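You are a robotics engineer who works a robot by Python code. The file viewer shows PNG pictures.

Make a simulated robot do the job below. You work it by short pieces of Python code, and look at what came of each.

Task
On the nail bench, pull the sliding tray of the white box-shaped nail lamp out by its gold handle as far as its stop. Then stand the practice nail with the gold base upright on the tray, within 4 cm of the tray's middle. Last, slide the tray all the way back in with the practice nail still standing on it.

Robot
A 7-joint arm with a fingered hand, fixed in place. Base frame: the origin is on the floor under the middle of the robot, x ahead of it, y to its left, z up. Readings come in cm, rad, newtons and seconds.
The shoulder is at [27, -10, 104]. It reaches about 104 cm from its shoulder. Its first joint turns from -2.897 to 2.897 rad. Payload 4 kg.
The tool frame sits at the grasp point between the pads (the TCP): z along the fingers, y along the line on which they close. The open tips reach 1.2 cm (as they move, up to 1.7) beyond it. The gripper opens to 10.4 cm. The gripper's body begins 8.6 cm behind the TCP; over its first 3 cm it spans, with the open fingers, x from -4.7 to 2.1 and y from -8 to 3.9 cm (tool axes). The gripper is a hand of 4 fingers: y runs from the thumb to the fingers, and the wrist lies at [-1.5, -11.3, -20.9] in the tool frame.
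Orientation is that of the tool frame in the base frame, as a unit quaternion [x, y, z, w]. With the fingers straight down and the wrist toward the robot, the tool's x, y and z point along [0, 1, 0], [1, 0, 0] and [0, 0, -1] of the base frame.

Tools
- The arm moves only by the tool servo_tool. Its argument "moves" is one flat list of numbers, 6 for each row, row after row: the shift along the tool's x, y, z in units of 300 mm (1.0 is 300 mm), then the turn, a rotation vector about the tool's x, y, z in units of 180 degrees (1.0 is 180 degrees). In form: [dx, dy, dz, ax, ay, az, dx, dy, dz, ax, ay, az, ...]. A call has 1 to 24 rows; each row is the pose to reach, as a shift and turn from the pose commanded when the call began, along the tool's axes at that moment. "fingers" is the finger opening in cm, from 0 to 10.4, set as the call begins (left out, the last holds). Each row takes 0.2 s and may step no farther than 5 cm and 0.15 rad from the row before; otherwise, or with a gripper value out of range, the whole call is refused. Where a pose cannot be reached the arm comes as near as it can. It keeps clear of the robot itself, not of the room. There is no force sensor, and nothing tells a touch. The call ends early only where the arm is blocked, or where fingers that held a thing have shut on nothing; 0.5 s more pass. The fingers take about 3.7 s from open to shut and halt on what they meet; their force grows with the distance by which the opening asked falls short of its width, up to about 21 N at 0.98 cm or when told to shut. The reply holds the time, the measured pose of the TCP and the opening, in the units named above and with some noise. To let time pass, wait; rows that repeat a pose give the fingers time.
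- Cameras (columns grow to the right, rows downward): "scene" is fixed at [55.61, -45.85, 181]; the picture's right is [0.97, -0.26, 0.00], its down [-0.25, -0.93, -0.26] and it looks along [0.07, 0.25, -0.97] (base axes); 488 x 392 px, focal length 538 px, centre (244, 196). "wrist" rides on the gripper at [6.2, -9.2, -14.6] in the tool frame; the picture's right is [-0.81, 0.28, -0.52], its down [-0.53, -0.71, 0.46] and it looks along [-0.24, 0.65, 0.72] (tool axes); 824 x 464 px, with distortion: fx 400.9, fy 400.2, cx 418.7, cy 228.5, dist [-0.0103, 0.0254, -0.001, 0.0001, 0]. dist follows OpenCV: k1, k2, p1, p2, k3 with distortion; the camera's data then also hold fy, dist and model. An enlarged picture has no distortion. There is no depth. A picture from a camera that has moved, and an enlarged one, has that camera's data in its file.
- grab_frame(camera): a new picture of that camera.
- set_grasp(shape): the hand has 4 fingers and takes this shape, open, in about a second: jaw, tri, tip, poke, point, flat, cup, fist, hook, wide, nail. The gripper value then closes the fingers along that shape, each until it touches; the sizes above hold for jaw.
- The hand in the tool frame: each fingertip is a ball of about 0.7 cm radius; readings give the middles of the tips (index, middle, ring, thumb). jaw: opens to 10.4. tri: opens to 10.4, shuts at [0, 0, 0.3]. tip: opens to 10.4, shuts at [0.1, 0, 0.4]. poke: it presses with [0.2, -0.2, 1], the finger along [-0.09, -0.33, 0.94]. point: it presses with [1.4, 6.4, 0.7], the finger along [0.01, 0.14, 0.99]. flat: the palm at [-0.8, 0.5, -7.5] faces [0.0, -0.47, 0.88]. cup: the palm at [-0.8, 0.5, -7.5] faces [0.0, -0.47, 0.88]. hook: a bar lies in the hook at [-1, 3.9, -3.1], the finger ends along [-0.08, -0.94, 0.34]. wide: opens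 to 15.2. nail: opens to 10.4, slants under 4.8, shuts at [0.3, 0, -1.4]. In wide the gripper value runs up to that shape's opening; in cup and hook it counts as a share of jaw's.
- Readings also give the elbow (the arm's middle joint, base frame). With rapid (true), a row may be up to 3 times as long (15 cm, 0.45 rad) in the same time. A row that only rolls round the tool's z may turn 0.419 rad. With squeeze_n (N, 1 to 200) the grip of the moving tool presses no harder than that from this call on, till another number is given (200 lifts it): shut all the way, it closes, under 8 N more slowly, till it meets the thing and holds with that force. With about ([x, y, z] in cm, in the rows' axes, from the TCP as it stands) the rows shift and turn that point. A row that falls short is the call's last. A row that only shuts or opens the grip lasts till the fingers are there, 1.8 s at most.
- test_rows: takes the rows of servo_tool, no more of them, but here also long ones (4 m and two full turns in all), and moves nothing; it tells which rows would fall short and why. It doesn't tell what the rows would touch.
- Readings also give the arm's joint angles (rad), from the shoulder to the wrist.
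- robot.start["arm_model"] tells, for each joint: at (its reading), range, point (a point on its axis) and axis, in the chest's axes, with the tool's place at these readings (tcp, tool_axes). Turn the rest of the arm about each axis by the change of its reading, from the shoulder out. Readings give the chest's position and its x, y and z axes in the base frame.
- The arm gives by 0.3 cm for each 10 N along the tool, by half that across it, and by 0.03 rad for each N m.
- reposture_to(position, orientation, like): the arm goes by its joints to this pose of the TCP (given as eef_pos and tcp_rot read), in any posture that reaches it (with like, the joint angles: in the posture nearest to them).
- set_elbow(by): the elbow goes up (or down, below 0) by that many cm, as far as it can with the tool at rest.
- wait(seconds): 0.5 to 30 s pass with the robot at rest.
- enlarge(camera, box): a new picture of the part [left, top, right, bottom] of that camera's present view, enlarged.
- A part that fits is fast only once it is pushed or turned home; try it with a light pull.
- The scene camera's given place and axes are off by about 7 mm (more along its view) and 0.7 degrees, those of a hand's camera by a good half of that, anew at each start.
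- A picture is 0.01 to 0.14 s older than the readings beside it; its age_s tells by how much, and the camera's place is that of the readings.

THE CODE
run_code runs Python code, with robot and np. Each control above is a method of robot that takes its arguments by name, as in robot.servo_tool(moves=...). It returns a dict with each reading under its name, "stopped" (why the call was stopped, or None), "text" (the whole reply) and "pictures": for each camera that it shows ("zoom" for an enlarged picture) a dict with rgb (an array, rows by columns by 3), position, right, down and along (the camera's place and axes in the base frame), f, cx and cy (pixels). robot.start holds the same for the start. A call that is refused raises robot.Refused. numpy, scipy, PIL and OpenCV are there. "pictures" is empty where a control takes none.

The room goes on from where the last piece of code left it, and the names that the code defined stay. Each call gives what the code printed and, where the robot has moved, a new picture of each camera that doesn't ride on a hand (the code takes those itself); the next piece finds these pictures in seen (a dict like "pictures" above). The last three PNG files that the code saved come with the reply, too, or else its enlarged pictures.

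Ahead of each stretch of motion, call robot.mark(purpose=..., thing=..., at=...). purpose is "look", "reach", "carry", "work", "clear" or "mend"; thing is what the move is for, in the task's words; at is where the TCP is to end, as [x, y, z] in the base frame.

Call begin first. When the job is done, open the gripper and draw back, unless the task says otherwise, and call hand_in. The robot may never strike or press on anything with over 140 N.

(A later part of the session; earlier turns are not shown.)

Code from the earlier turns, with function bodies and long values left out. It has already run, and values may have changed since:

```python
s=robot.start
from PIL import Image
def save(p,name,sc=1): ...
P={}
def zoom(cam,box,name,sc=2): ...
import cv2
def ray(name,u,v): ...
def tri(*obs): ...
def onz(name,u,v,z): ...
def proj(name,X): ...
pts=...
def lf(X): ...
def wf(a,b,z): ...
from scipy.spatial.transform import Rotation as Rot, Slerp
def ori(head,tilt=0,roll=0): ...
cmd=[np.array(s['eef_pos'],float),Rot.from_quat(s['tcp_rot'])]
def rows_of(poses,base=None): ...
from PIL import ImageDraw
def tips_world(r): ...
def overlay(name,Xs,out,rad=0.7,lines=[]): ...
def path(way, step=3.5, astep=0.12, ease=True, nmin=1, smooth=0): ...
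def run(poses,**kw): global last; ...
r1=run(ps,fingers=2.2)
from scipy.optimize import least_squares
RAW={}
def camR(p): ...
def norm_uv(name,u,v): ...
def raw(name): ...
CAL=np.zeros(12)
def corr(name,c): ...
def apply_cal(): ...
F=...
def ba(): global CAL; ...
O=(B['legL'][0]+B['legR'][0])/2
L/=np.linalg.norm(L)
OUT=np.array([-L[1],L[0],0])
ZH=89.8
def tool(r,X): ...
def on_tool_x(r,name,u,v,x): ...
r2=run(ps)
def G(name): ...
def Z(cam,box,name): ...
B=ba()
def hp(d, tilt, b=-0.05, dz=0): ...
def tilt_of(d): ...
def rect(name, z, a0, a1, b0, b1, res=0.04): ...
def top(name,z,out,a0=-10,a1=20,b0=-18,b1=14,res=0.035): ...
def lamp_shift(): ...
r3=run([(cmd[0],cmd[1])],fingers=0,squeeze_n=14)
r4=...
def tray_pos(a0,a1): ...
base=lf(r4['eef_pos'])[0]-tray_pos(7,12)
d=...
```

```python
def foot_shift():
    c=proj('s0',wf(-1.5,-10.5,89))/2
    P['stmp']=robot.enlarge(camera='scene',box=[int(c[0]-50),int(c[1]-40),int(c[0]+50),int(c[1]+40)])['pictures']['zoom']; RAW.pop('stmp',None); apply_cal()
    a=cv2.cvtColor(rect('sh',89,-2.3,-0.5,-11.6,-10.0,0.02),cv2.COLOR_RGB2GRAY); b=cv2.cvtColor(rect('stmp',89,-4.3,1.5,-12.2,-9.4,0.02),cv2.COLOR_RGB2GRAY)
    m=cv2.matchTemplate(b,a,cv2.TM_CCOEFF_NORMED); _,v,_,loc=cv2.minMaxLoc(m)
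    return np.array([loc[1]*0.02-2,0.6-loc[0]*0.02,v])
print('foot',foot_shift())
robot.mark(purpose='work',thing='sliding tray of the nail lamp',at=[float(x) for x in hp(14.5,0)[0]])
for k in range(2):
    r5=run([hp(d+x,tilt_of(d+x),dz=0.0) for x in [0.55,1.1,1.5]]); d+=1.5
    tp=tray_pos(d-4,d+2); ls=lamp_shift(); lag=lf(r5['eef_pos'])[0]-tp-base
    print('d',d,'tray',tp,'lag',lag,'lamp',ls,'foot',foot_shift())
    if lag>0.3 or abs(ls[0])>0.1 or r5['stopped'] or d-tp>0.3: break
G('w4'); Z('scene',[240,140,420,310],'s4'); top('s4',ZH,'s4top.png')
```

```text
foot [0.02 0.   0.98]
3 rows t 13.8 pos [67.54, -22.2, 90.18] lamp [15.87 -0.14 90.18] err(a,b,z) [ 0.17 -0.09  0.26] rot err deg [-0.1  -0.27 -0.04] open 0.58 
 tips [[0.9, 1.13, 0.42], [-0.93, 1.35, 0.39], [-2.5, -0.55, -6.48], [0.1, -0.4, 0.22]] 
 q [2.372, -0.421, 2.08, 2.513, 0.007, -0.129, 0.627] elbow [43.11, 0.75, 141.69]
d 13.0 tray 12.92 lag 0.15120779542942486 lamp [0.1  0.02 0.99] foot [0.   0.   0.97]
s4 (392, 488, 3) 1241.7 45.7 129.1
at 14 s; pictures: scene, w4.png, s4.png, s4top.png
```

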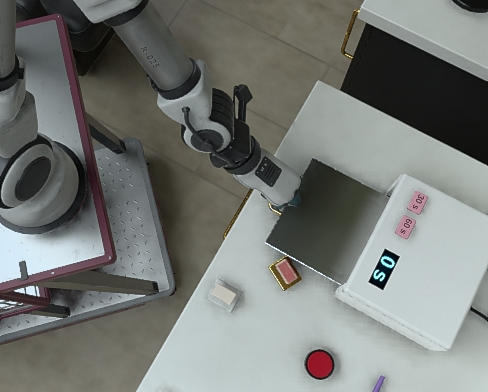

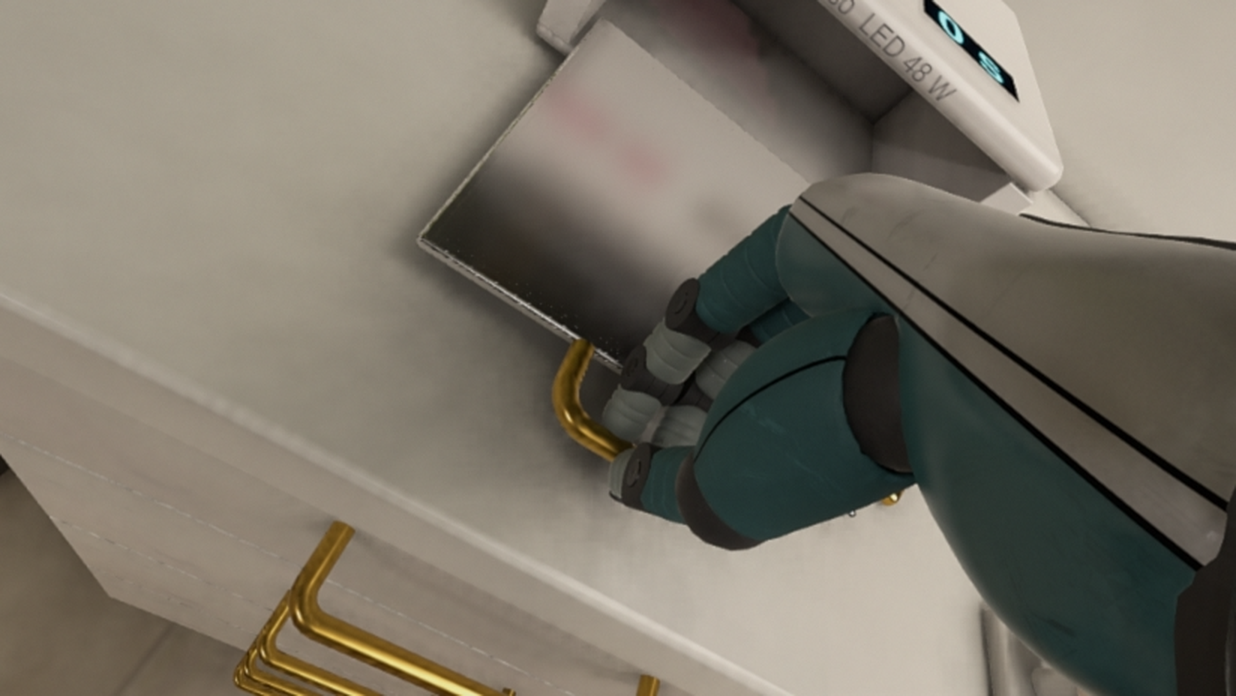

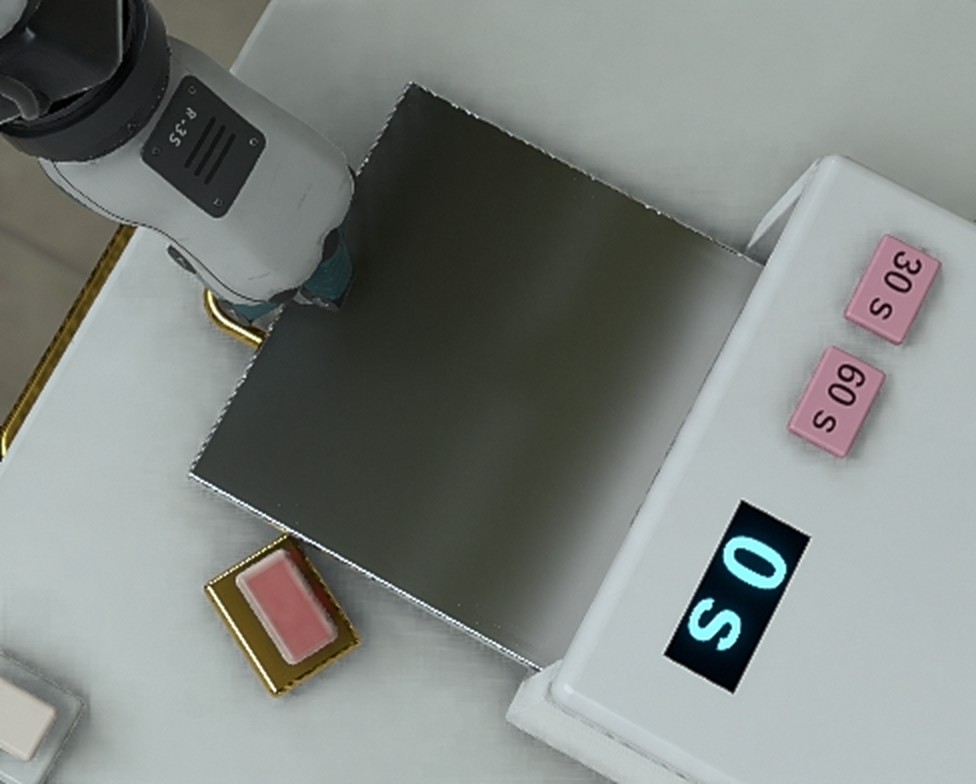

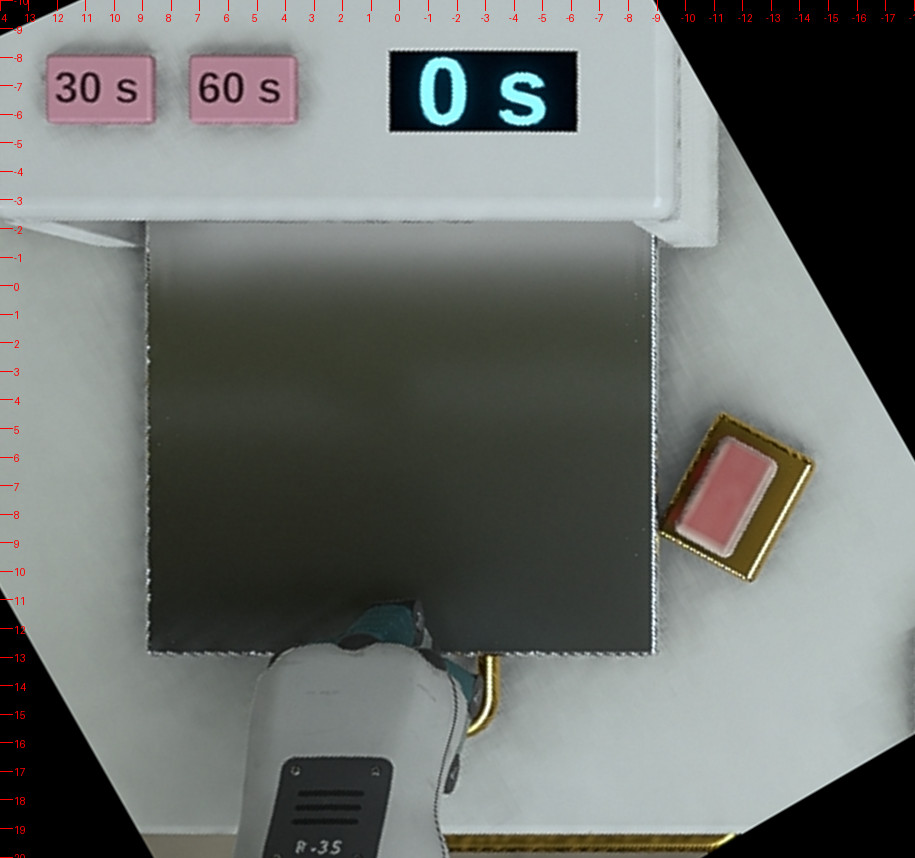

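```python
r5=run([hp(d+x,tilt_of(d+x),dz=0.15) for x in [0.55,1.1,1.5]]); d+=1.5
tp=tray_pos(d-4,d+2); ls=lamp_shift(); lag=lf(r5['eef_pos'])[0]-tp-base
print('d',d,'tray',tp,'lag',lag,'lamp',ls,'foot',foot_shift())
G('w4'); Z('scene',[240,140,420,310],'s4'); top('s4',ZH,'s4top.png')
```

```text
3 rows t 14.8 pos [66.61, -21.35, 90.34] lamp [17.12 -0.19 90.34] err(a,b,z) [-0.07 -0.14  0.27] rot err deg [-0.58  0.26  0.32] open 0.8 
 tips [[0.93, 1.51, 0.52], [-0.83, 1.61, 0.45], [-2.53, -0.57, -6.06], [0.11, -0.03, 0.0]] 
 q [2.327, -0.398, 2.051, 2.531, 0.014, -0.103, 0.625] elbow [41.83, 0.82, 142.37]
d 14.5 tray 13.8 lag 0.5299918940331008 lamp [1.   0.02 0.99] foot [0.88 0.   0.97]
s4 (392, 488, 3) 1241.7 45.7 129.1
at 15 s; pictures: scene, w4.png, s4.png, s4top.png
```

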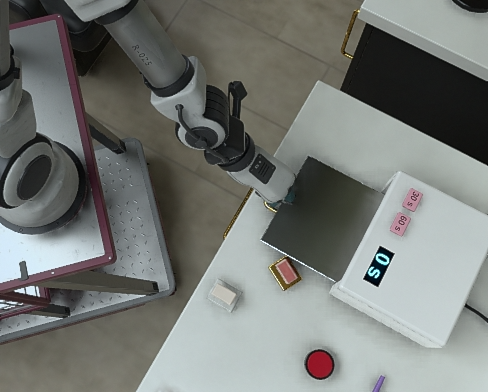

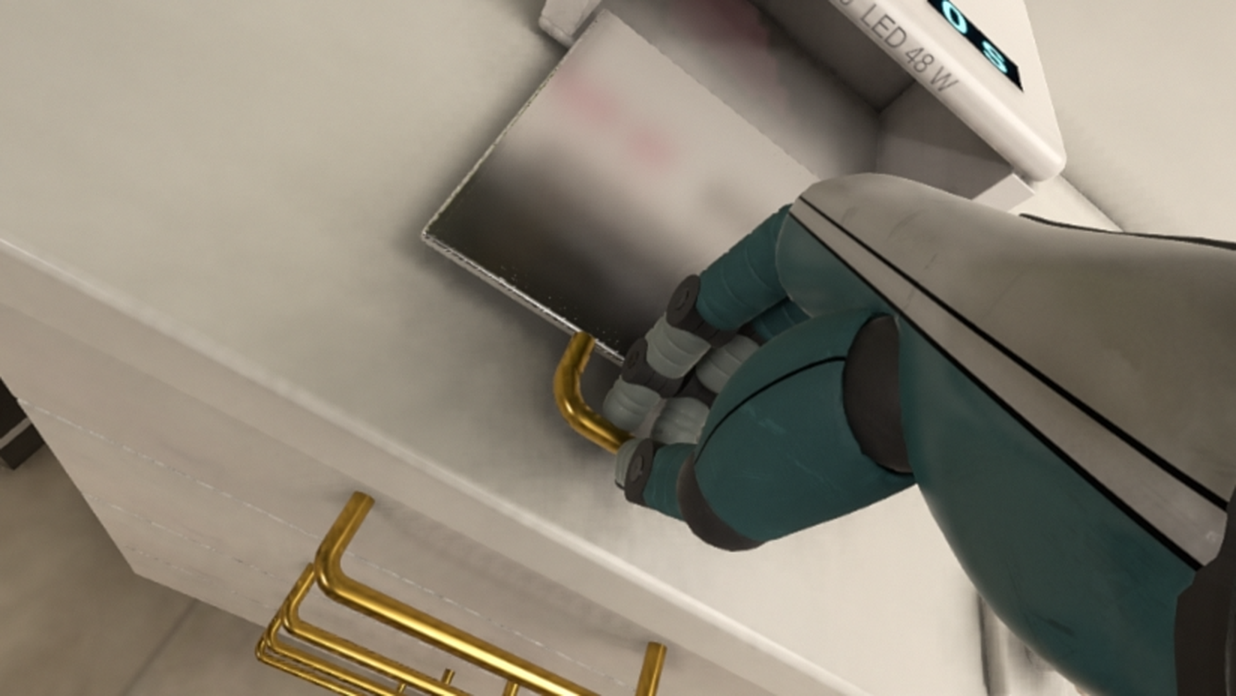

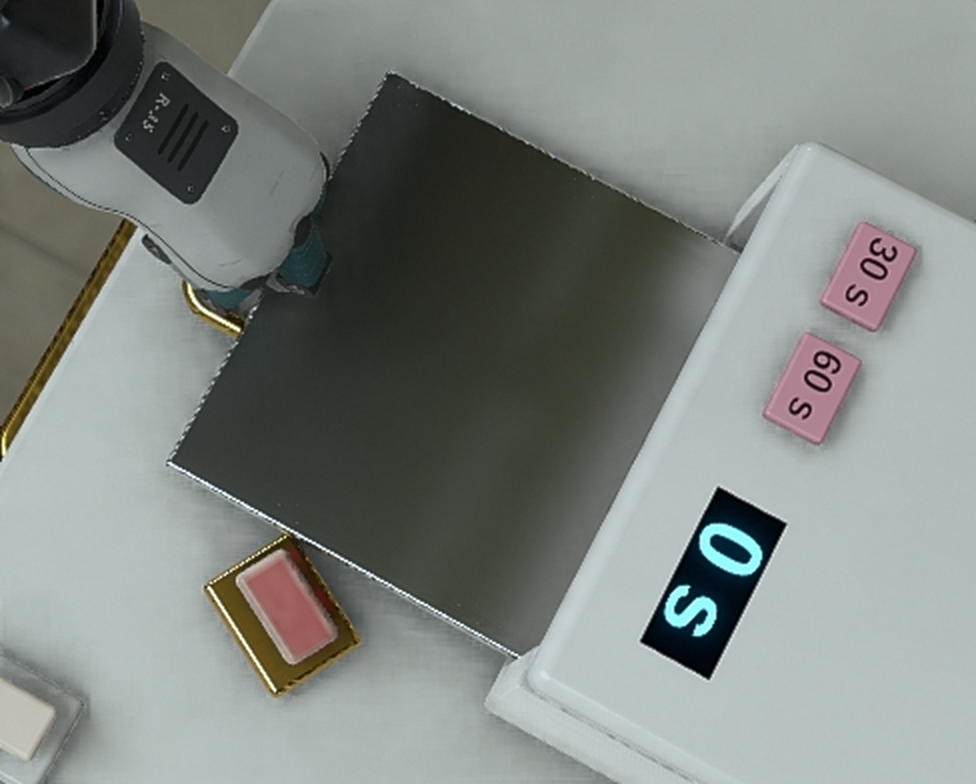

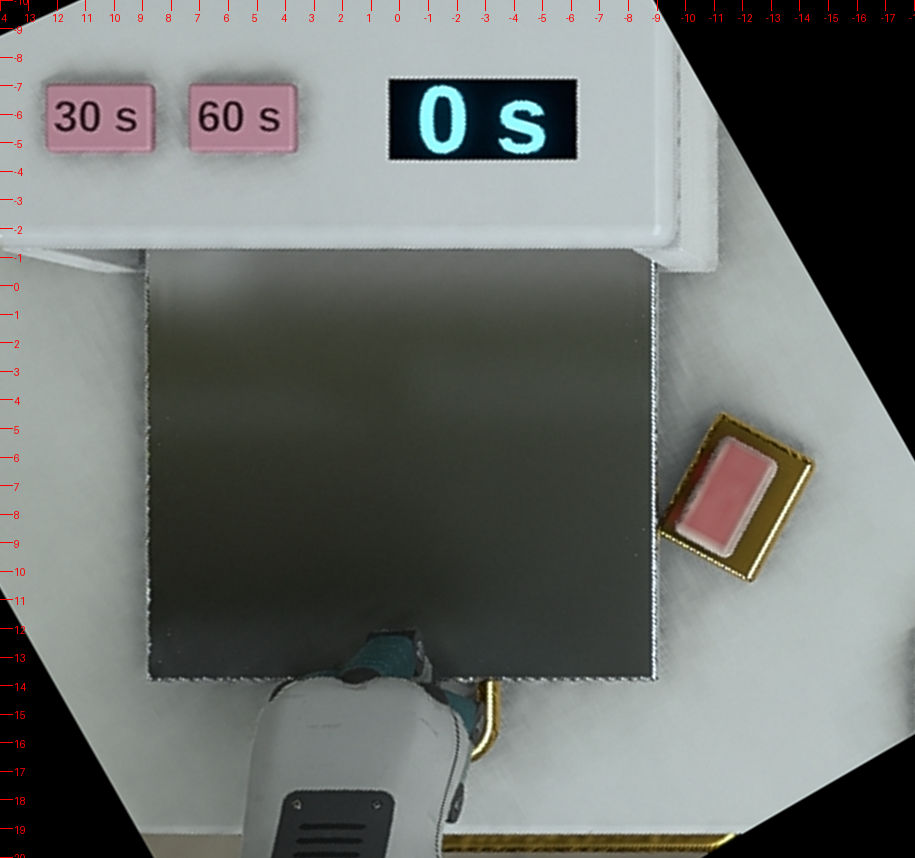

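```python
for k in ['base c1','base c2','base c3','nail c1','nail c2','nail c3','nail c4']:
    X,e=tri(*pts[k]); print(k,X,lf(X),np.array(e))
cs=np.array([onz('sn',*uv,88.5) for uv in [(482,134),(236,292),(438,608),(686,449)]])
NC=cs.mean(0); ny=(cs[0]-cs[1]+cs[3]-cs[2])/2; nx=(cs[0]-cs[3]+cs[1]-cs[2])/2
print(NC,lf(NC),np.linalg.norm(nx),np.linalg.norm(ny),np.degrees(np.arctan2(ny[1],ny[0])),np.degrees(np.arctan2(nx[1],nx[0]))-90)
NH=17.3
def box(c,head,sx,sy,z0,z1):
    M=ori(head).as_matrix(); ls=[]
    q=[c+M[:,0]*i*sx/2+M[:,1]*j*sy/2 for i,j in [(1,1),(1,-1),(-1,-1),(-1,1),(1,1)]]
    for z in (z0,z1): ls.append([np.array([p[0],p[1],z]) for p in q])
    for p in q[:4]: ls.append([np.array([p[0],p[1],z]) for z in (z0,z1)])
    return ls
ls=box(NC,NH,4.9,3.85,87.9,88.7)+box(NC,NH,3.8,2.1,90.6,91.2)
overlay('wn',[],'o1.png',lines=ls); overlay('sn',[],'o2.png',lines=ls); overlay('w3',[],'o3.png',lines=ls)
RN=ori(NH)
print(robot.test_rows(moves=rows_of([(wf(16.6,0,94),cmd[1]),([NC[0],NC[1],95],RN),([NC[0],NC[1],91.2],RN),([NC[0],NC[1],95],RN),(wf(6.8,0,95),RN),(wf(6.8,0,93.2),RN)]))['text'])
```

```text
base c1 [ 66.58 -33.5   88.69] [ 8.57 -8.82 88.69] [0.01 0.01]
base c2 [ 63.06 -34.57  88.78] [ 10.31 -12.07  88.78] [0.01 0.01]
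base c3 [ 64.42 -39.05  88.71] [  6.19 -14.28  88.71] [0.02 0.02]
nail c1 [ 65.91 -34.34  91.32] [ 8.46 -9.89 91.32] [0.03 0.03]
nail c2 [ 63.97 -34.87  91.29] [  9.45 -11.63  91.29] [0.05 0.05]
nail c3 [ 65.09 -38.33  91.09] [  6.22 -13.3   91.09] [0.02 0.02]
nail c4 [ 66.95 -37.76  91.24] [  5.31 -11.58  91.24] [0.04 0.04]
[ 65.5  -36.29  88.5 ] [  7.37 -11.55  88.5 ] 4.875657638160251 3.8907567205094327 16.988515840930216 16.7034525871982
would fall short: row 2, 3, 4 (row 2: joint 1 at its end (1 is at the shoulder); short by 1.0 cm and 0.07 rad; another posture of the arm reaches the last pose)
fingertips at the last pose, as now bent (base frame): [[75.1, -27.2, 92.8], [75.7, -28.7, 92.9], [74.1, -31.0, 99.3], [73.8, -28.4, 93.3]]
at 15 s; pictures: scene, o1.png, o2.png, o3.png
```

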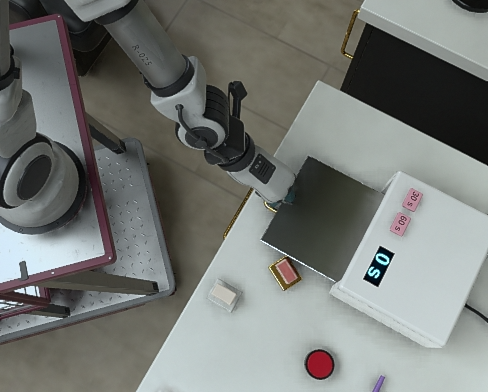

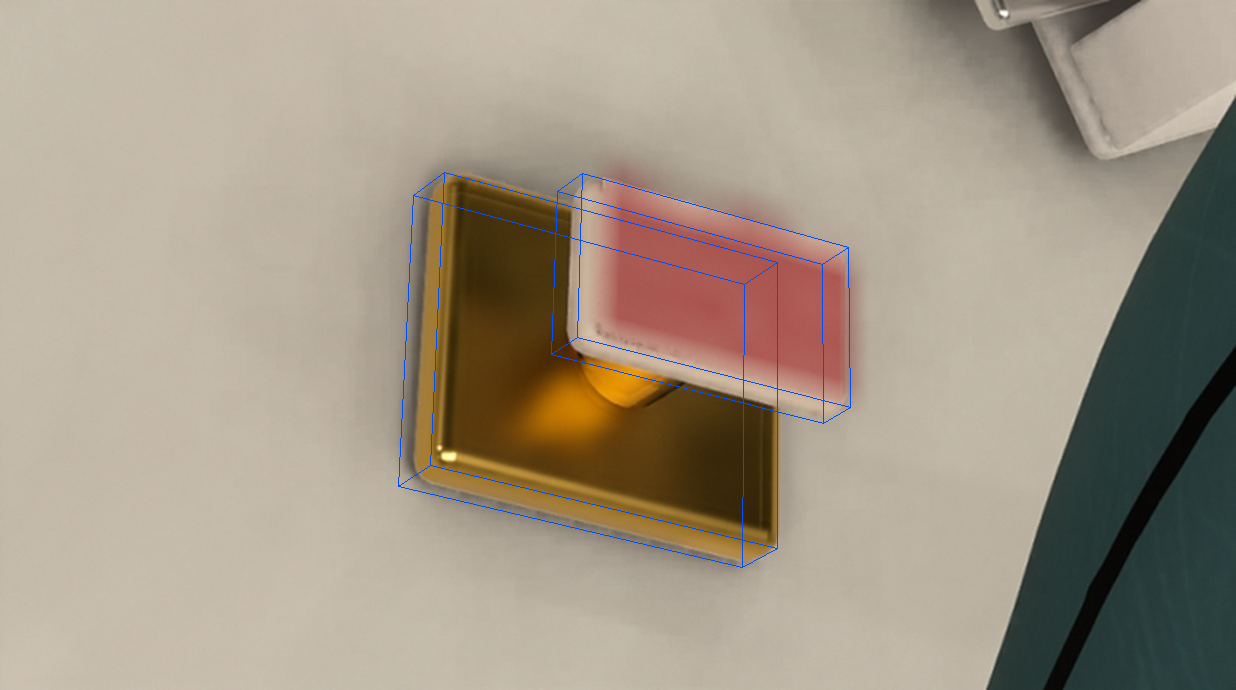

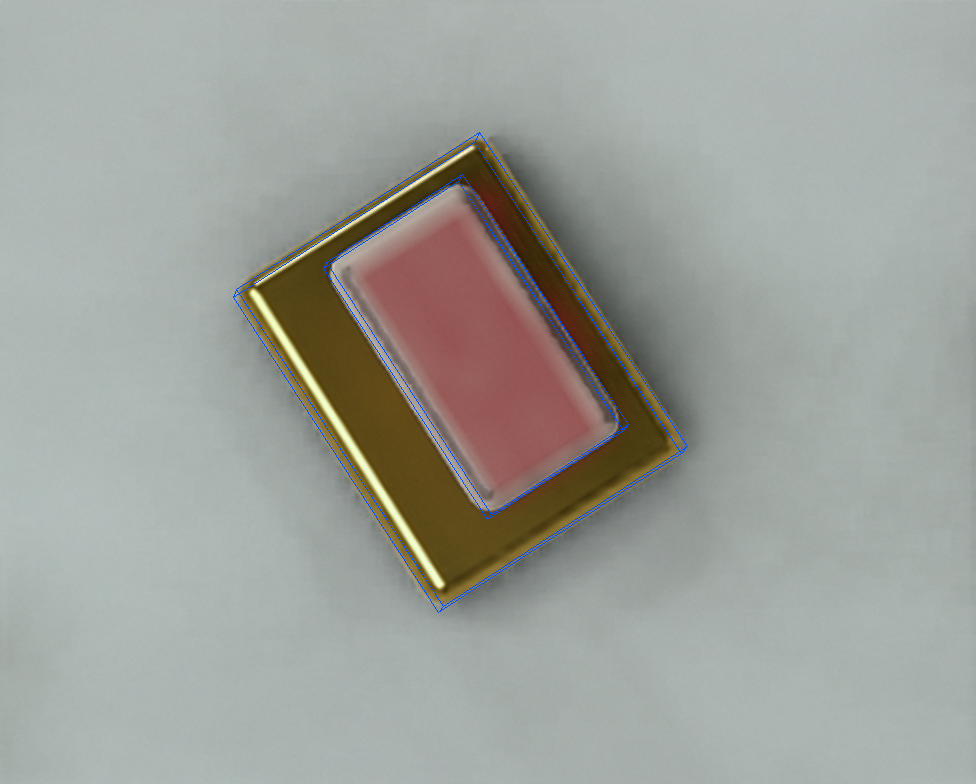

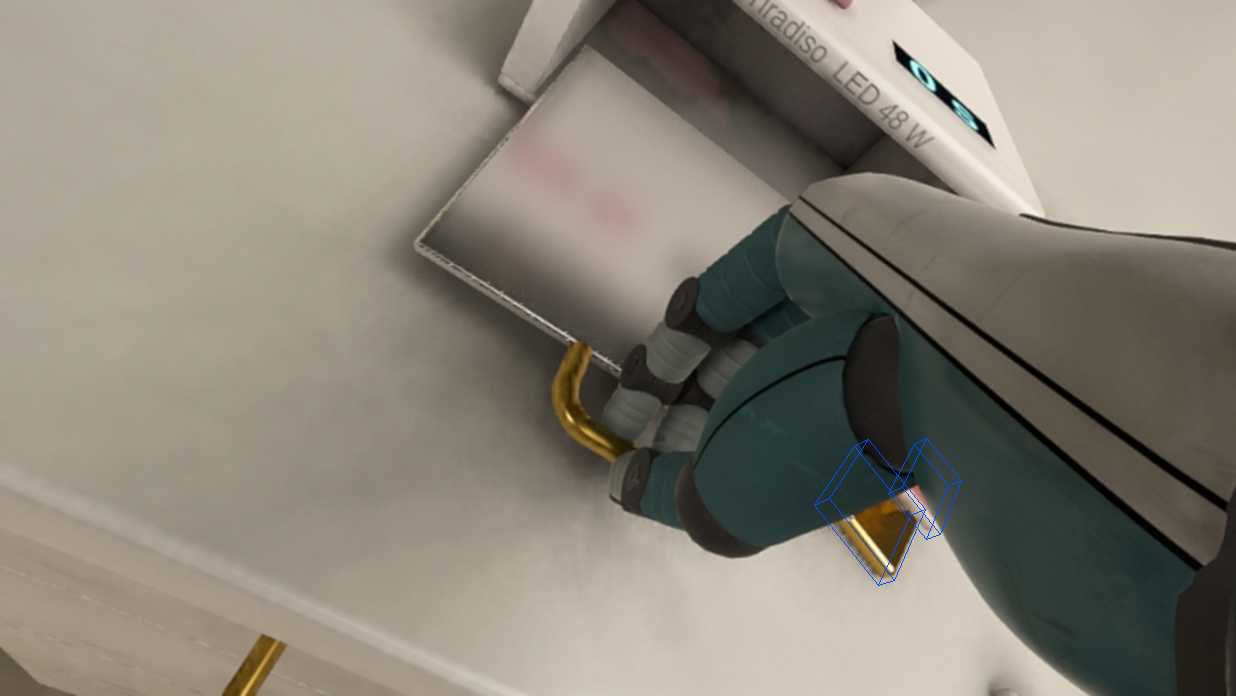

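```python
AM=s['arm_model']; CH=np.array(s['chest position']); CA=np.array(s['chest axes']).T
def fk(q):
    R=np.eye(3); t=np.zeros(3); pts_=[]
    for i in range(7):
        p=np.array(AM['point'][i]); a=np.array(AM['axis'][i]); a/=np.linalg.norm(a)
        pts_.append(CH+CA@(R@p+t))
        Ri=Rot.from_rotvec(a*(q[i]-AM['at'][i])).as_matrix()
        t=R@(p-Ri@p)+t; R=R@Ri
    return CH+CA@(R@np.array(AM['tcp'])+t), Rot.from_matrix(CA@R@np.array(AM['tool_axes']).T), pts_
q=np.array(r5['joint angles']); print(fk(q)[0],r5['eef_pos'],fk(q)[2][3])
def ik(p,R,q0,q1):
    def f(x):
        a,b,_=fk(np.r_[q1,x]); return np.r_[a-p,30*(R.inv()*b).as_rotvec()]
    so=least_squares(f,q0[1:]); return np.r_[q1,so.x],np.linalg.norm(so.fun)
pg=np.array([NC[0],NC[1],91.3]); qq=q.copy()
for q1 in np.arange(2.8,-1.5,-0.3):
    qq,e=ik(pg,RN,qq,q1); print(qq,round(e,2),fk(qq)[2][3])
ps=path([(wf(16.6,0,93.5),cmd[1]),(pg+[0,0,3.5],RN),(pg,RN)],step=3.8)
print(len(ps),robot.test_rows(moves=rows_of(ps))['text'])
for h,t,ro in [(17,10,0),(17,-10,0),(10,0,0),(0,0,0),(-73,0,0),(17,0,10),(17,0,-10),(17,0,20),(17,0,-20)]:
    R=ori(h,t,ro); ps=path([(wf(16.6,0,93.5),cmd[1]),(pg+[0,0,3.5],R),(pg,R)],step=3.8)
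    print(h,t,ro,robot.test_rows(moves=rows_of(ps))['text'].split('\n')[0])
```

```text
[ 66.42 -21.39  90.46] [66.61, -21.35, 90.34] [ 41.98   0.62 142.39]
[ 2.8  -1.1   1.57  2.29 -1.42 -1.6   0.88] 3.49 [ 63.89  -1.24 123.26]
[ 2.5  -0.67  1.57  2.41 -1.57 -1.04  0.93] 10.21 [ 50.35   2.35 137.34]
[ 2.2   0.94  1.57  2.41 -4.04 -0.37  2.79] 9.19 [ 10.05 -40.19 129.02]
[ 1.9   1.19  1.57  2.24 -4.42 -0.68  3.15] 0.67 [ 18.02 -48.72 119.68]
[ 1.6   0.54  0.93  2.23 -2.62 -0.29  1.55] 0.0 [ 29.48 -34.12 139.13]
[ 1.3   0.41  0.55  2.23 -2.15 -0.44  1.13] 0.0 [ 34.38 -29.05 141.46]
[ 1.    0.37  0.19  2.23 -1.98 -0.56  0.99] 0.0 [ 37.86 -25.69 142.14]
[ 0.7   0.37 -0.15  2.23 -1.88 -0.67  0.92] 0.0 [ 41.04 -22.8  142.18]
[ 0.4   0.41 -0.51  2.23 -1.79 -0.8   0.87] 0.0 [ 44.61 -19.7  141.59]
[ 0.1   0.52 -0.88  2.23 -1.69 -0.99  0.83] 0.0 [ 49.77 -15.53 139.58]
[-0.2   1.02 -1.45  2.23 -1.46 -1.58  0.82] 0.0 [ 63.36  -6.8  125.89]
[-0.5   0.93 -1.57  2.36 -1.47 -1.34  0.91] 7.33 [ 58.68   2.64 129.42]
[-0.8  -0.13 -1.57  2.46 -2.1  -0.42  1.15] 11.74 [ 25.91 -16.96 146.05]
[-1.1  -1.13 -1.57  2.32 -4.33 -0.56  3.05] 4.84 [ 13.15 -46.13 122.09]
[-1.4  -0.68 -1.99  2.23 -3.31 -0.26  2.2 ] 0.0 [ 25.82 -38.27 135.97]
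14 would fall short: row 12, 13, 14 (row 12: joint 1 at its end (1 is at the shoulder); short by 0.7 cm and 0.052 rad; another posture of the arm reaches the last pose)
fingertips at the last pose, as now bent (base frame): [[66.6, -34.9, 90.9], [67.2, -36.5, 91.0], [65.6, -38.8, 97.4], [65.3, -36.2, 91.4]]
17 10 0 would fall short: row 11, 12, 13, 14 (row 11: joint 1 at its end (1 is at the shoulder); short by 0.7 cm and 0.052 rad; another posture of the arm reaches the last pose)
17 -10 0 would fall short: row 14 (row 14: joint 1 at its end (1 is at the shoulder); short by 0.6 cm and 0.0 rad; another posture of the arm reaches the last pose)
10 0 0 would fall short: row 12, 13 (row 12: joint 1 at its end (1 is at the shoulder); short by 1.6 cm and 0.017 rad; another posture of the arm reaches the last pose)
0 0 0 every row is in reach
-73 0 0 every row is in reach
17 0 10 would fall short: row 11, 12, 13, 14 (row 11: joint 1 at its end (1 is at the shoulder); short by 1.2 cm and 0.087 rad; another posture of the arm reaches the last pose)
17 0 -10 every row is in reach
17 0 20 would fall short: row 11, 12, 13, 14, 15 (row 11: joint 1 at its end (1 is at the shoulder); short by 1.5 cm and 0.105 rad; another posture of the arm reaches the last pose)
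17 0 -20 every row is in reach
at 15 s; pictures: scene
```

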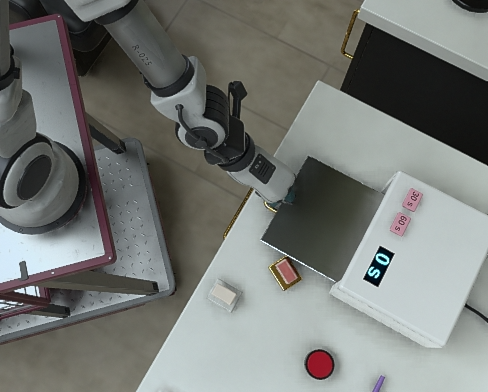

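```python
for h,t,ro in [(17,0,-10),(12,-5,-8),(10,-5,-8),(10,-8,-10),(12,-8,-10),(8,-5,-10),(5,-5,-8),(0,0,0)]:
    R=ori(h,t,ro); ps=path([(wf(16.6,0,93.5),cmd[1]),(pg+[0,0,3.5],R),(pg,R)],step=3.8)
    qq,e=ik(pg,R,np.array([2.8,-0.7,2.0,2.3,-1,-1,0.7]),2.8)
    tp_=np.array([[0.89,1.8,0.37],[-0.9,1.8,0.4],[0,-1.8,0.26]])
    print(h,t,ro,robot.test_rows(moves=rows_of(ps))['text'].split('\n')[0],qq,round(e,2),fk(qq)[2][3],'tip z',R.apply(tp_)[:,2])
```

```text
17 0 -10 every row is in reach [ 2.8  -1.11  1.57  2.34 -1.32 -1.56  0.74] 1.1 [ 64.08  -1.17 122.86] tip z [-0.52 -0.24 -0.26]
12 -5 -8 every row is in reach [ 2.8  -1.11  1.57  2.29 -1.39 -1.49  0.88] 0.04 [ 64.07  -1.18 122.88] tip z [-0.65 -0.43 -0.1 ]
10 -5 -8 every row is in reach [ 2.8  -0.96  1.66  2.3  -1.43 -1.31  0.88] 0.0 [ 61.18  -2.19 128.08] tip z [-0.65 -0.43 -0.1 ]
10 -8 -10 every row is in reach [ 2.8  -0.77  1.79  2.29 -1.52 -1.04  0.88] 0.0 [ 56.65  -3.72 133.87] tip z [-0.76 -0.49 -0.  ]
12 -8 -10 every row is in reach [ 2.8  -0.8   1.76  2.29 -1.51 -1.09  0.85] 0.0 [ 57.53  -3.42 132.9 ] tip z [-0.76 -0.49 -0.  ]
8 -5 -10 every row is in reach [ 2.8  -0.79  1.77  2.32 -1.44 -1.08  0.85] 0.0 [ 57.16  -3.55 133.32] tip z [-0.67 -0.39 -0.1 ]
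5 -5 -8 every row is in reach [ 2.8  -0.81  1.76  2.32 -1.45 -1.1   0.93] 0.0 [ 57.71  -3.37 132.69] tip z [-0.65 -0.43 -0.1 ]
0 0 0 every row is in reach [ 2.8  -1.11  1.57  2.33 -1.32 -1.51  1.09] 1.24 [ 64.05  -1.18 122.92] tip z [-0.37 -0.4  -0.26]
at 15 s; pictures: scene
```

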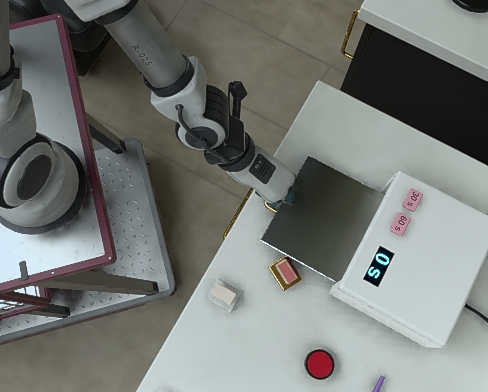

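```python
RN=ori(17-90)
Rc=cmd[1]
robot.mark(purpose='clear',thing='gold handle of the tray',at=[float(x) for x in wf(16.3,-0.3,92.8)])
r6=run([(wf(16.8,-0.05,90.07),Rc),(wf(16.6,-0.05,90.07),Rc),(wf(16.55,-0.05,90.1),Rc),(wf(16.55,-0.05,90.6),Rc),(wf(16.5,-0.05,91.7),Rc),(wf(16.3,-0.3,92.8),Rc)],fingers=2.3)
print('tray',tray_pos(10,16),'lamp',lamp_shift(),'foot',foot_shift())
pg=np.array([NC[0],NC[1],91.3])
robot.mark(purpose='reach',thing='practice nail with the gold base',at=[float(x) for x in pg])
ps=path([(wf(12,-5.8,94.8),ori(-59)),(pg+[0,0,2.6],RN)],step=2.6,smooth=1.5)
print(robot.test_rows(moves=rows_of(ps))['text'])
r7=run(ps,fingers=5.6)
G('w5'); Z('wrist',[300,215,520,410],'w5a'); Z('scene',[240,220,340,305],'s5')
ls=box(NC,17,4.85,3.85,88.05,88.75)+box(NC,17,3.8,2.1,90.8,91.25)
overlay('w5a',tips_world(r7)[[0,1,3]],'w5a.png',lines=ls)
```

```text
6 rows t 16.4 pos [66.89, -21.97, 93.04] lamp [16.49 -0.43 93.04] err(a,b,z) [ 0.19 -0.13  0.24] rot err deg [-0.28  0.13  0.11] open 2.32 
 tips [[0.86, 1.93, 0.38], [-0.82, 1.75, 0.36], [-2.5, -0.76, -5.51], [0.05, -1.89, 0.31]] 
 q [2.227, -0.346, 1.922, 2.498, -0.003, -0.012, 0.593] elbow [39.3, 0.02, 143.55]
tray 13.74 lamp [0.94 0.02 0.99] foot [0.94 0.02 0.97]
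every row is in reach
fingertips at the last pose, as now bent (base frame): [[66.8, -37.8, 93.6], [65.2, -38.2, 93.6], [62.8, -36.3, 99.5], [64.8, -34.4, 93.7]]
8 rows t 18.4 pos [65.46, -36.27, 93.95] lamp [  7.42 -11.58  93.95] err(a,b,z) [ 0.04 -0.02  0.05] rot err deg [ 0.21  0.15 -0.36] open 5.51 
 tips [[0.91, 3.56, 0.45], [-0.84, 3.51, 0.41], [-2.5, -0.76, -5.51], [0.0, -3.6, 0.31]] 
 q [2.566, -0.487, 1.932, 2.346, 0.124, 0.124, 0.675] elbow [46.89, -1.53, 140.66]
w5a (460, 824, 3) 941.8 432.3 31.7
s5 (392, 488, 3) 2483.5 31.9 -110.7
at 18 s; pictures: scene, w5.png, s5.png, w5a.png
```

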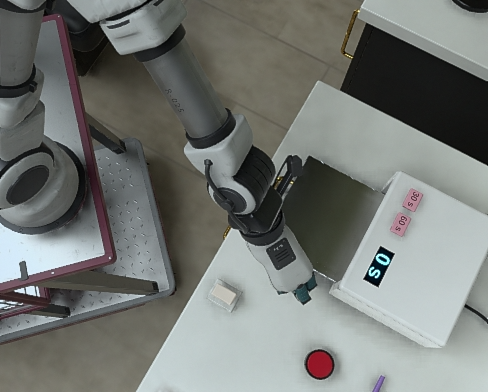

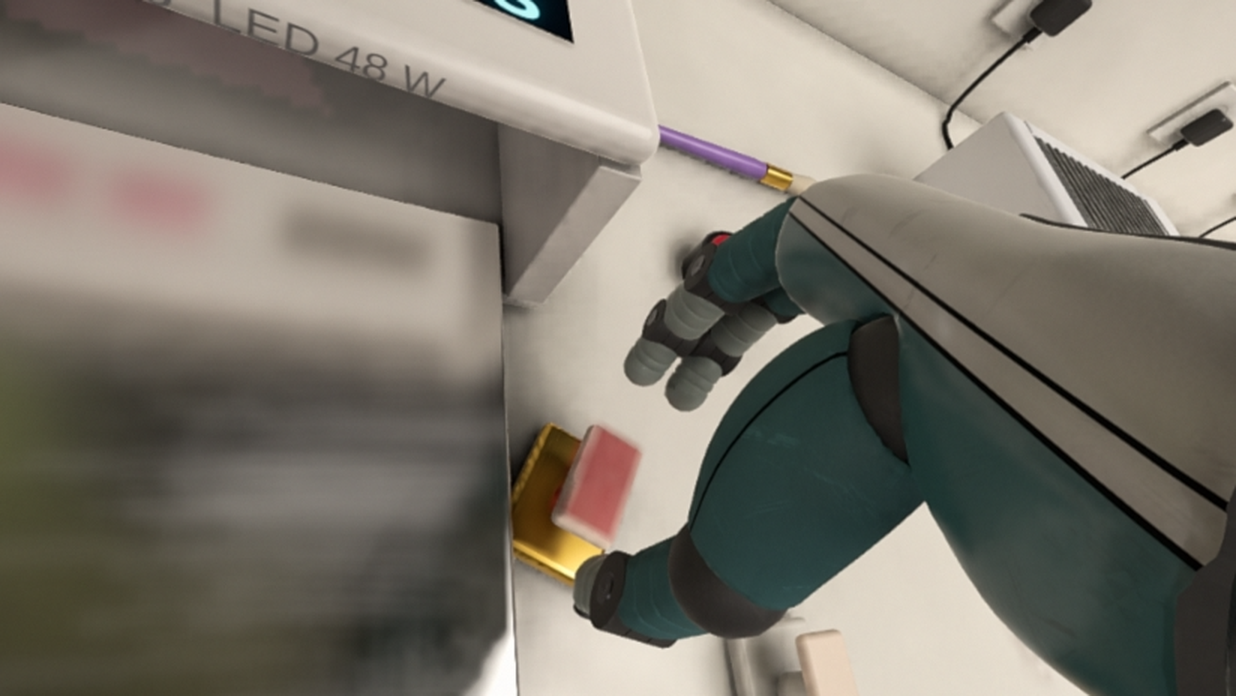

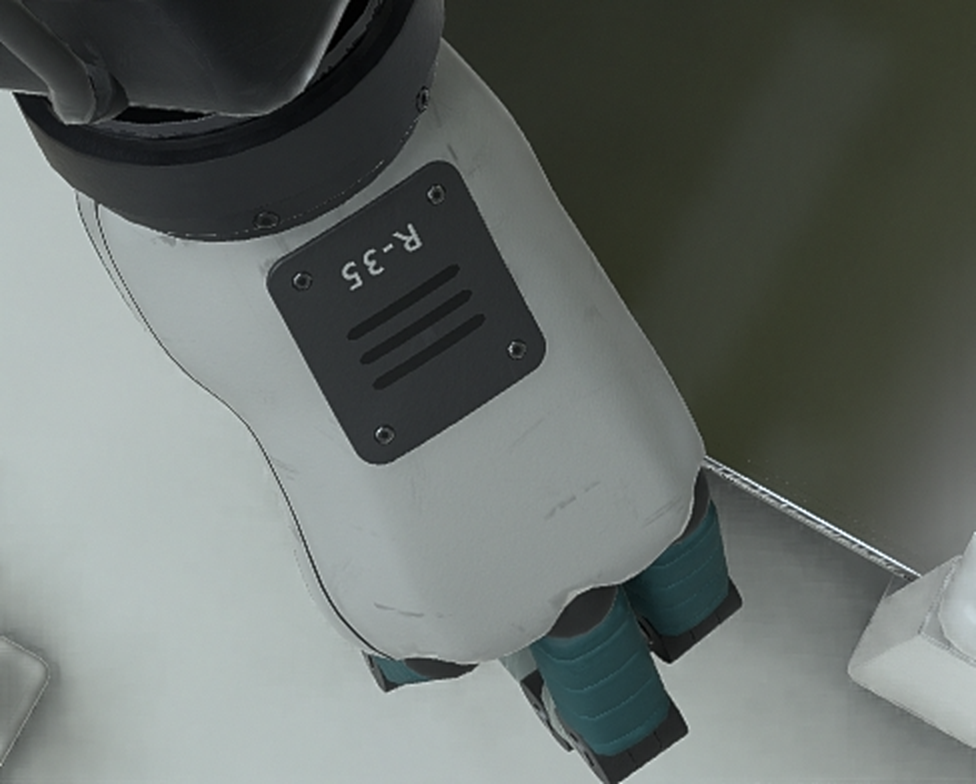

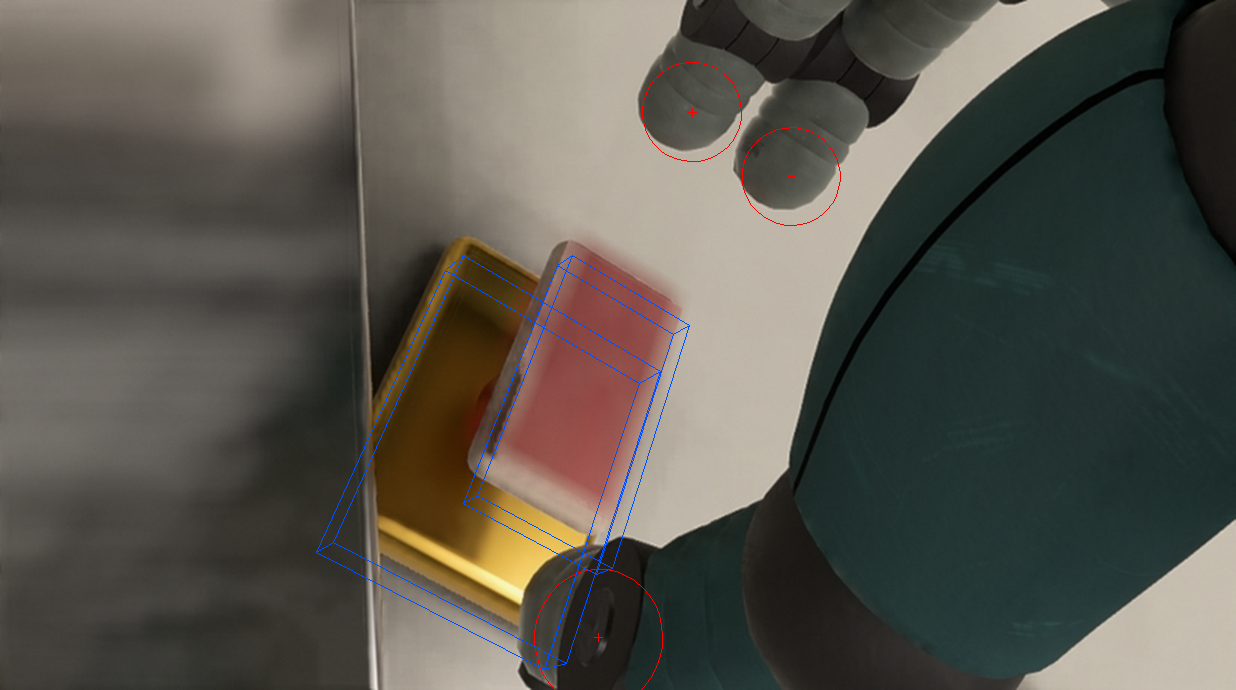

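```python
for n,r in [('w0',s),('w1',r1),('w2',r2),('w3',r4),('w4',r5),('w5',r7),('w5a',r7)]:
    o,M=raw(n); R=Rot.from_quat(r['tcp_rot'])
    print(n,tool(r,o),np.degrees((R.inv()*Rot.from_matrix(M)).as_rotvec()))
save(P['w5a'],'w5a.png',1.5)
Z('wrist',[330,275,440,400],'w5b')
print('tray edge',lf(onz('w5',503,300,89.85)),lf(onz('w5',517,690,89.85)),'rear corner',lf(onz('w5',497,223,89.85)))
```

```text
w0 [  6.07  -9.19 -14.43] [-33.37  48.41 142.35]
w1 [  6.    -9.25 -14.45] [-33.05  48.29 142.42]
w2 [  6.15  -9.16 -14.68] [-33.04  48.31 142.51]
w3 [  6.26  -9.18 -14.49] [-33.37  48.32 142.46]
w4 [  6.39  -9.07 -14.4 ] [-33.42  48.27 142.24]
w5 [  6.41  -9.16 -14.61] [-33.63  48.12 142.51]
w5a [  6.41  -9.16 -14.61] [-33.63  48.12 142.51]
w5b (460, 824, 3) 1468.3 535.7 -170.9
tray edge [-0.4  -8.98 89.85] [12.53 -8.84 89.85] rear corner [-4.08 -8.88 89.85]
at 18 s; pictures: w5a.png, w5b.png
```

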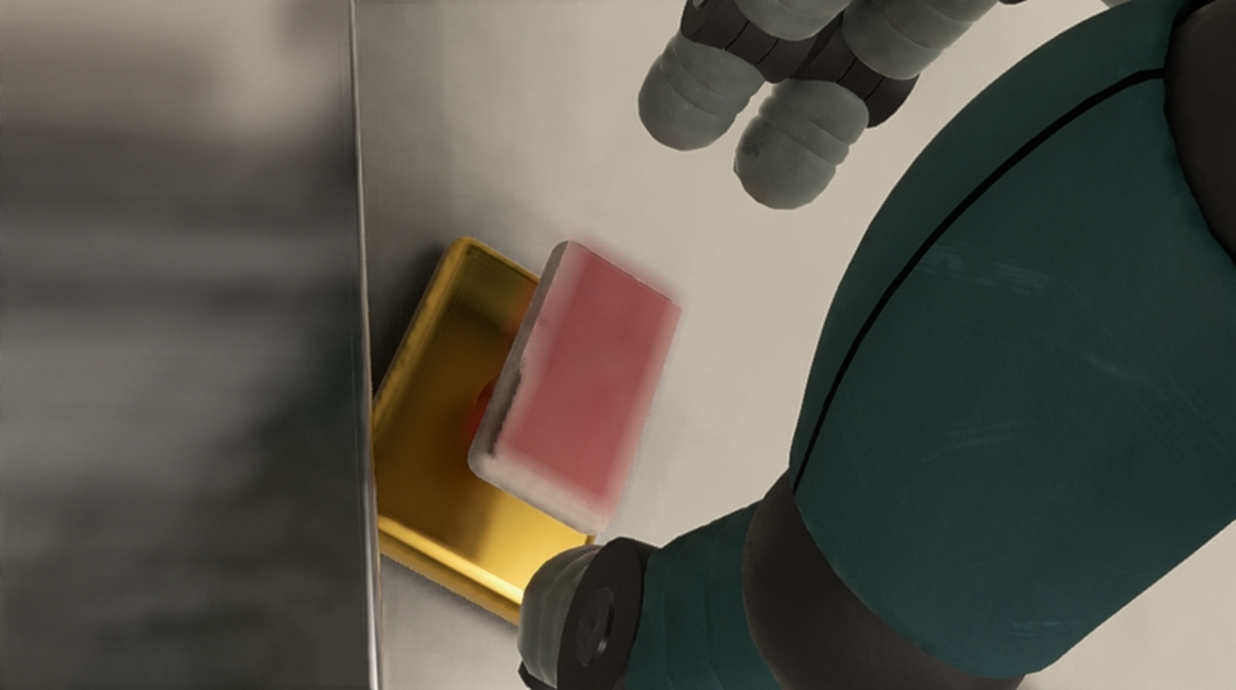

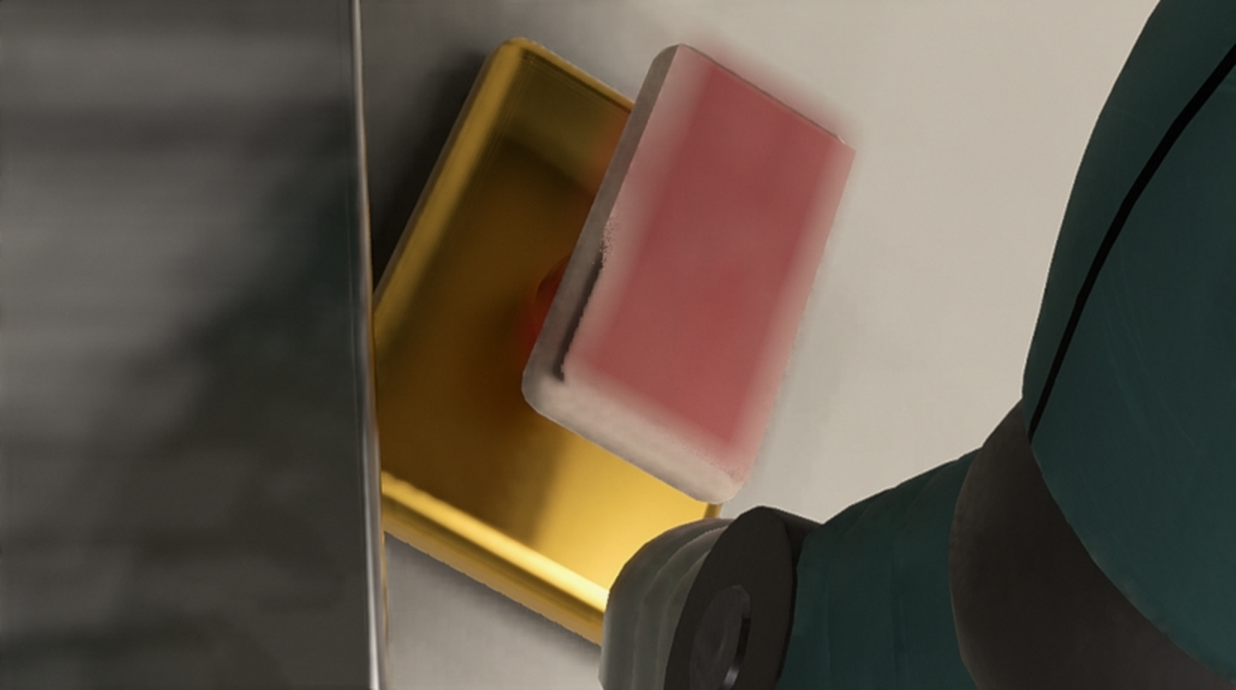

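```python
cs_=[];Ms=[]
for n,r in [('w0',s),('w1',r1)]:
    o,M=corr(n,CAL); R=Rot.from_quat(r['tcp_rot']); cs_.append(tool(r,o)); Ms.append(R.inv()*Rot.from_matrix(M))
CT=np.mean(cs_,0); CR=Rot.concatenate(Ms).mean()
def rigid(name,r):
    R=Rot.from_quat(r['tcp_rot']); M=(R*CR).as_matrix()
    P[name]=dict(P[name]); P[name].update(position=np.array(r['eef_pos'])+R.apply(CT),right=M[:,0],down=M[:,1],along=M[:,2])
for n in ['w5','w5a','w5b']: rigid(n,r7)
print([proj('w5a',t) for t in tips_world(r7)],'seen (686,102) (783,161)')
cor=[(681,40),(857,148),(735,497),(541,388)]
for z in [91.1,91.25,91.4]:
    X=np.array([tool(r7,onz('w5b',*uv,z)) for uv in cor]); print(z,X.mean(0),X[:,:2].ravel())
print('expected',tool(r7,np.array([NC[0],NC[1],91.25])))
overlay('w5a',tips_world(r7)[[0,1,3]],'w5a.png',lines=ls)
```

```text
[array([684.13,  96.28]), array([784.3 , 161.76]), array([1185.33,  343.78]), array([585.55, 621.7 ])] seen (686,102) (783,161)
91.1 [-0.03  0.33  2.85] [ 0.95  2.15 -1.08  2.12 -0.98 -1.5   0.98 -1.47]
91.25 [0.02 0.24 2.7 ] [ 1.    2.05 -1.01  2.02 -0.92 -1.56  1.02 -1.54]
91.4 [0.08 0.16 2.55] [ 1.05  1.95 -0.95  1.93 -0.85 -1.63  1.07 -1.6 ]
expected [0.03 0.04 2.7 ]
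at 18 s; pictures: w5a.png
```

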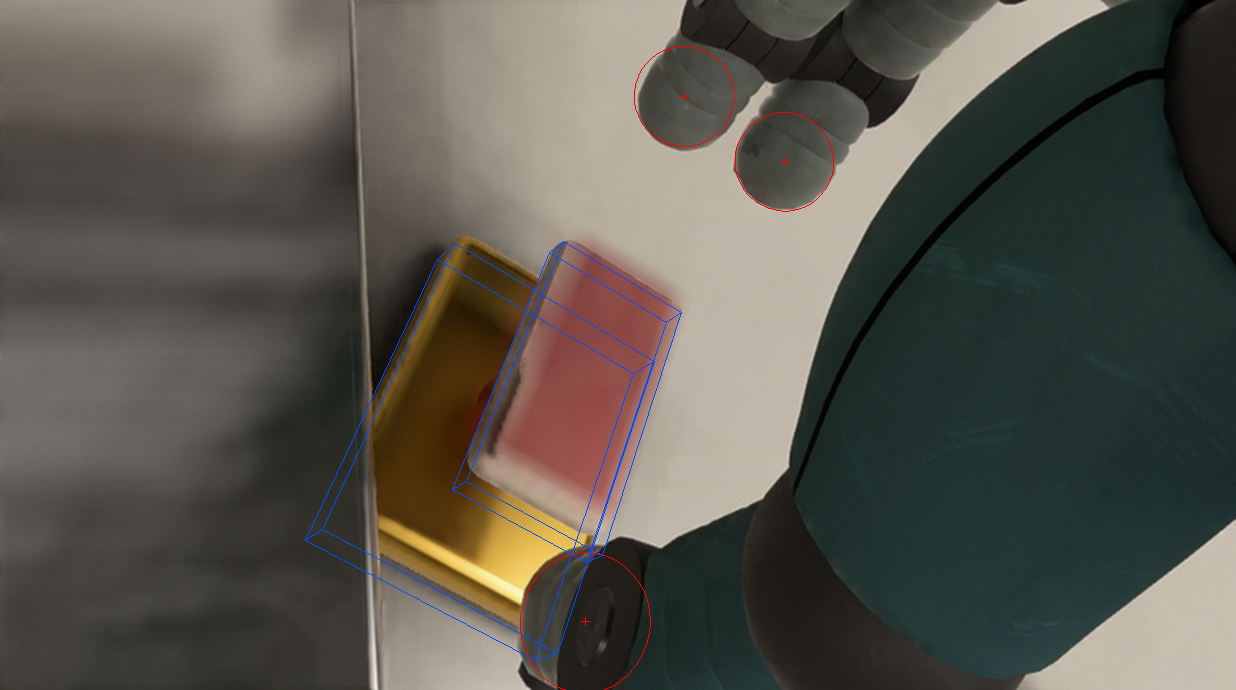

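```python
p0=cmd[0].copy(); pg=p0+RN.apply([0.02,0.18,2.57])
robot.mark(purpose='reach',thing='practice nail with the gold base',at=[float(x) for x in pg])
r8=run([(p0+(pg-p0)*k,RN) for k in (0.4,0.8,1)])
Z('wrist',[320,200,520,390],'w6a'); rigid('w6a',r8); overlay('w6a',tips_world(r8)[[0,1,3]],'w6a.png',lines=ls)
r9=run([(pg,RN)],fingers=0,squeeze_n=8)
Z('wrist',[320,200,520,390],'w6b')
```

```text
3 rows t 19.3 pos [65.55, -36.38, 91.37] lamp [  7.27 -11.59  91.37] err(a,b,z) [0.07 0.03 0.04] rot err deg [ 0.1   0.13 -0.36] open 5.51 
 tips [[0.91, 3.56, 0.45], [-0.84, 3.51, 0.41], [-2.5, -0.76, -5.51], [0.0, -3.6, 0.31]] 
 q [2.656, -0.52, 2.035, 2.36, 0.147, 0.056, 0.677] elbow [48.76, -2.55, 139.91]
w6a (460, 824, 3) 967.0 408.7 68.6
1 rows t 21.0 pos [65.51, -36.38, 91.63] lamp [  7.3  -11.62  91.63] err(a,b,z) [0.1 0.  0.3] rot err deg [ 0.1   0.13 -0.36] open 3.15 
 tips [[0.93, 2.14, 0.43], [-0.8, 2.36, 0.39], [-2.52, -0.66, -6.08], [0.05, -2.6, 0.25]] 
 q [2.655, -0.52, 2.033, 2.36, 0.147, 0.058, 0.675] elbow [48.76, -2.55, 139.91]
w6b (460, 824, 3) 967.0 408.7 68.6
at 21 s; pictures: scene, w6a.png, w6b.png
```

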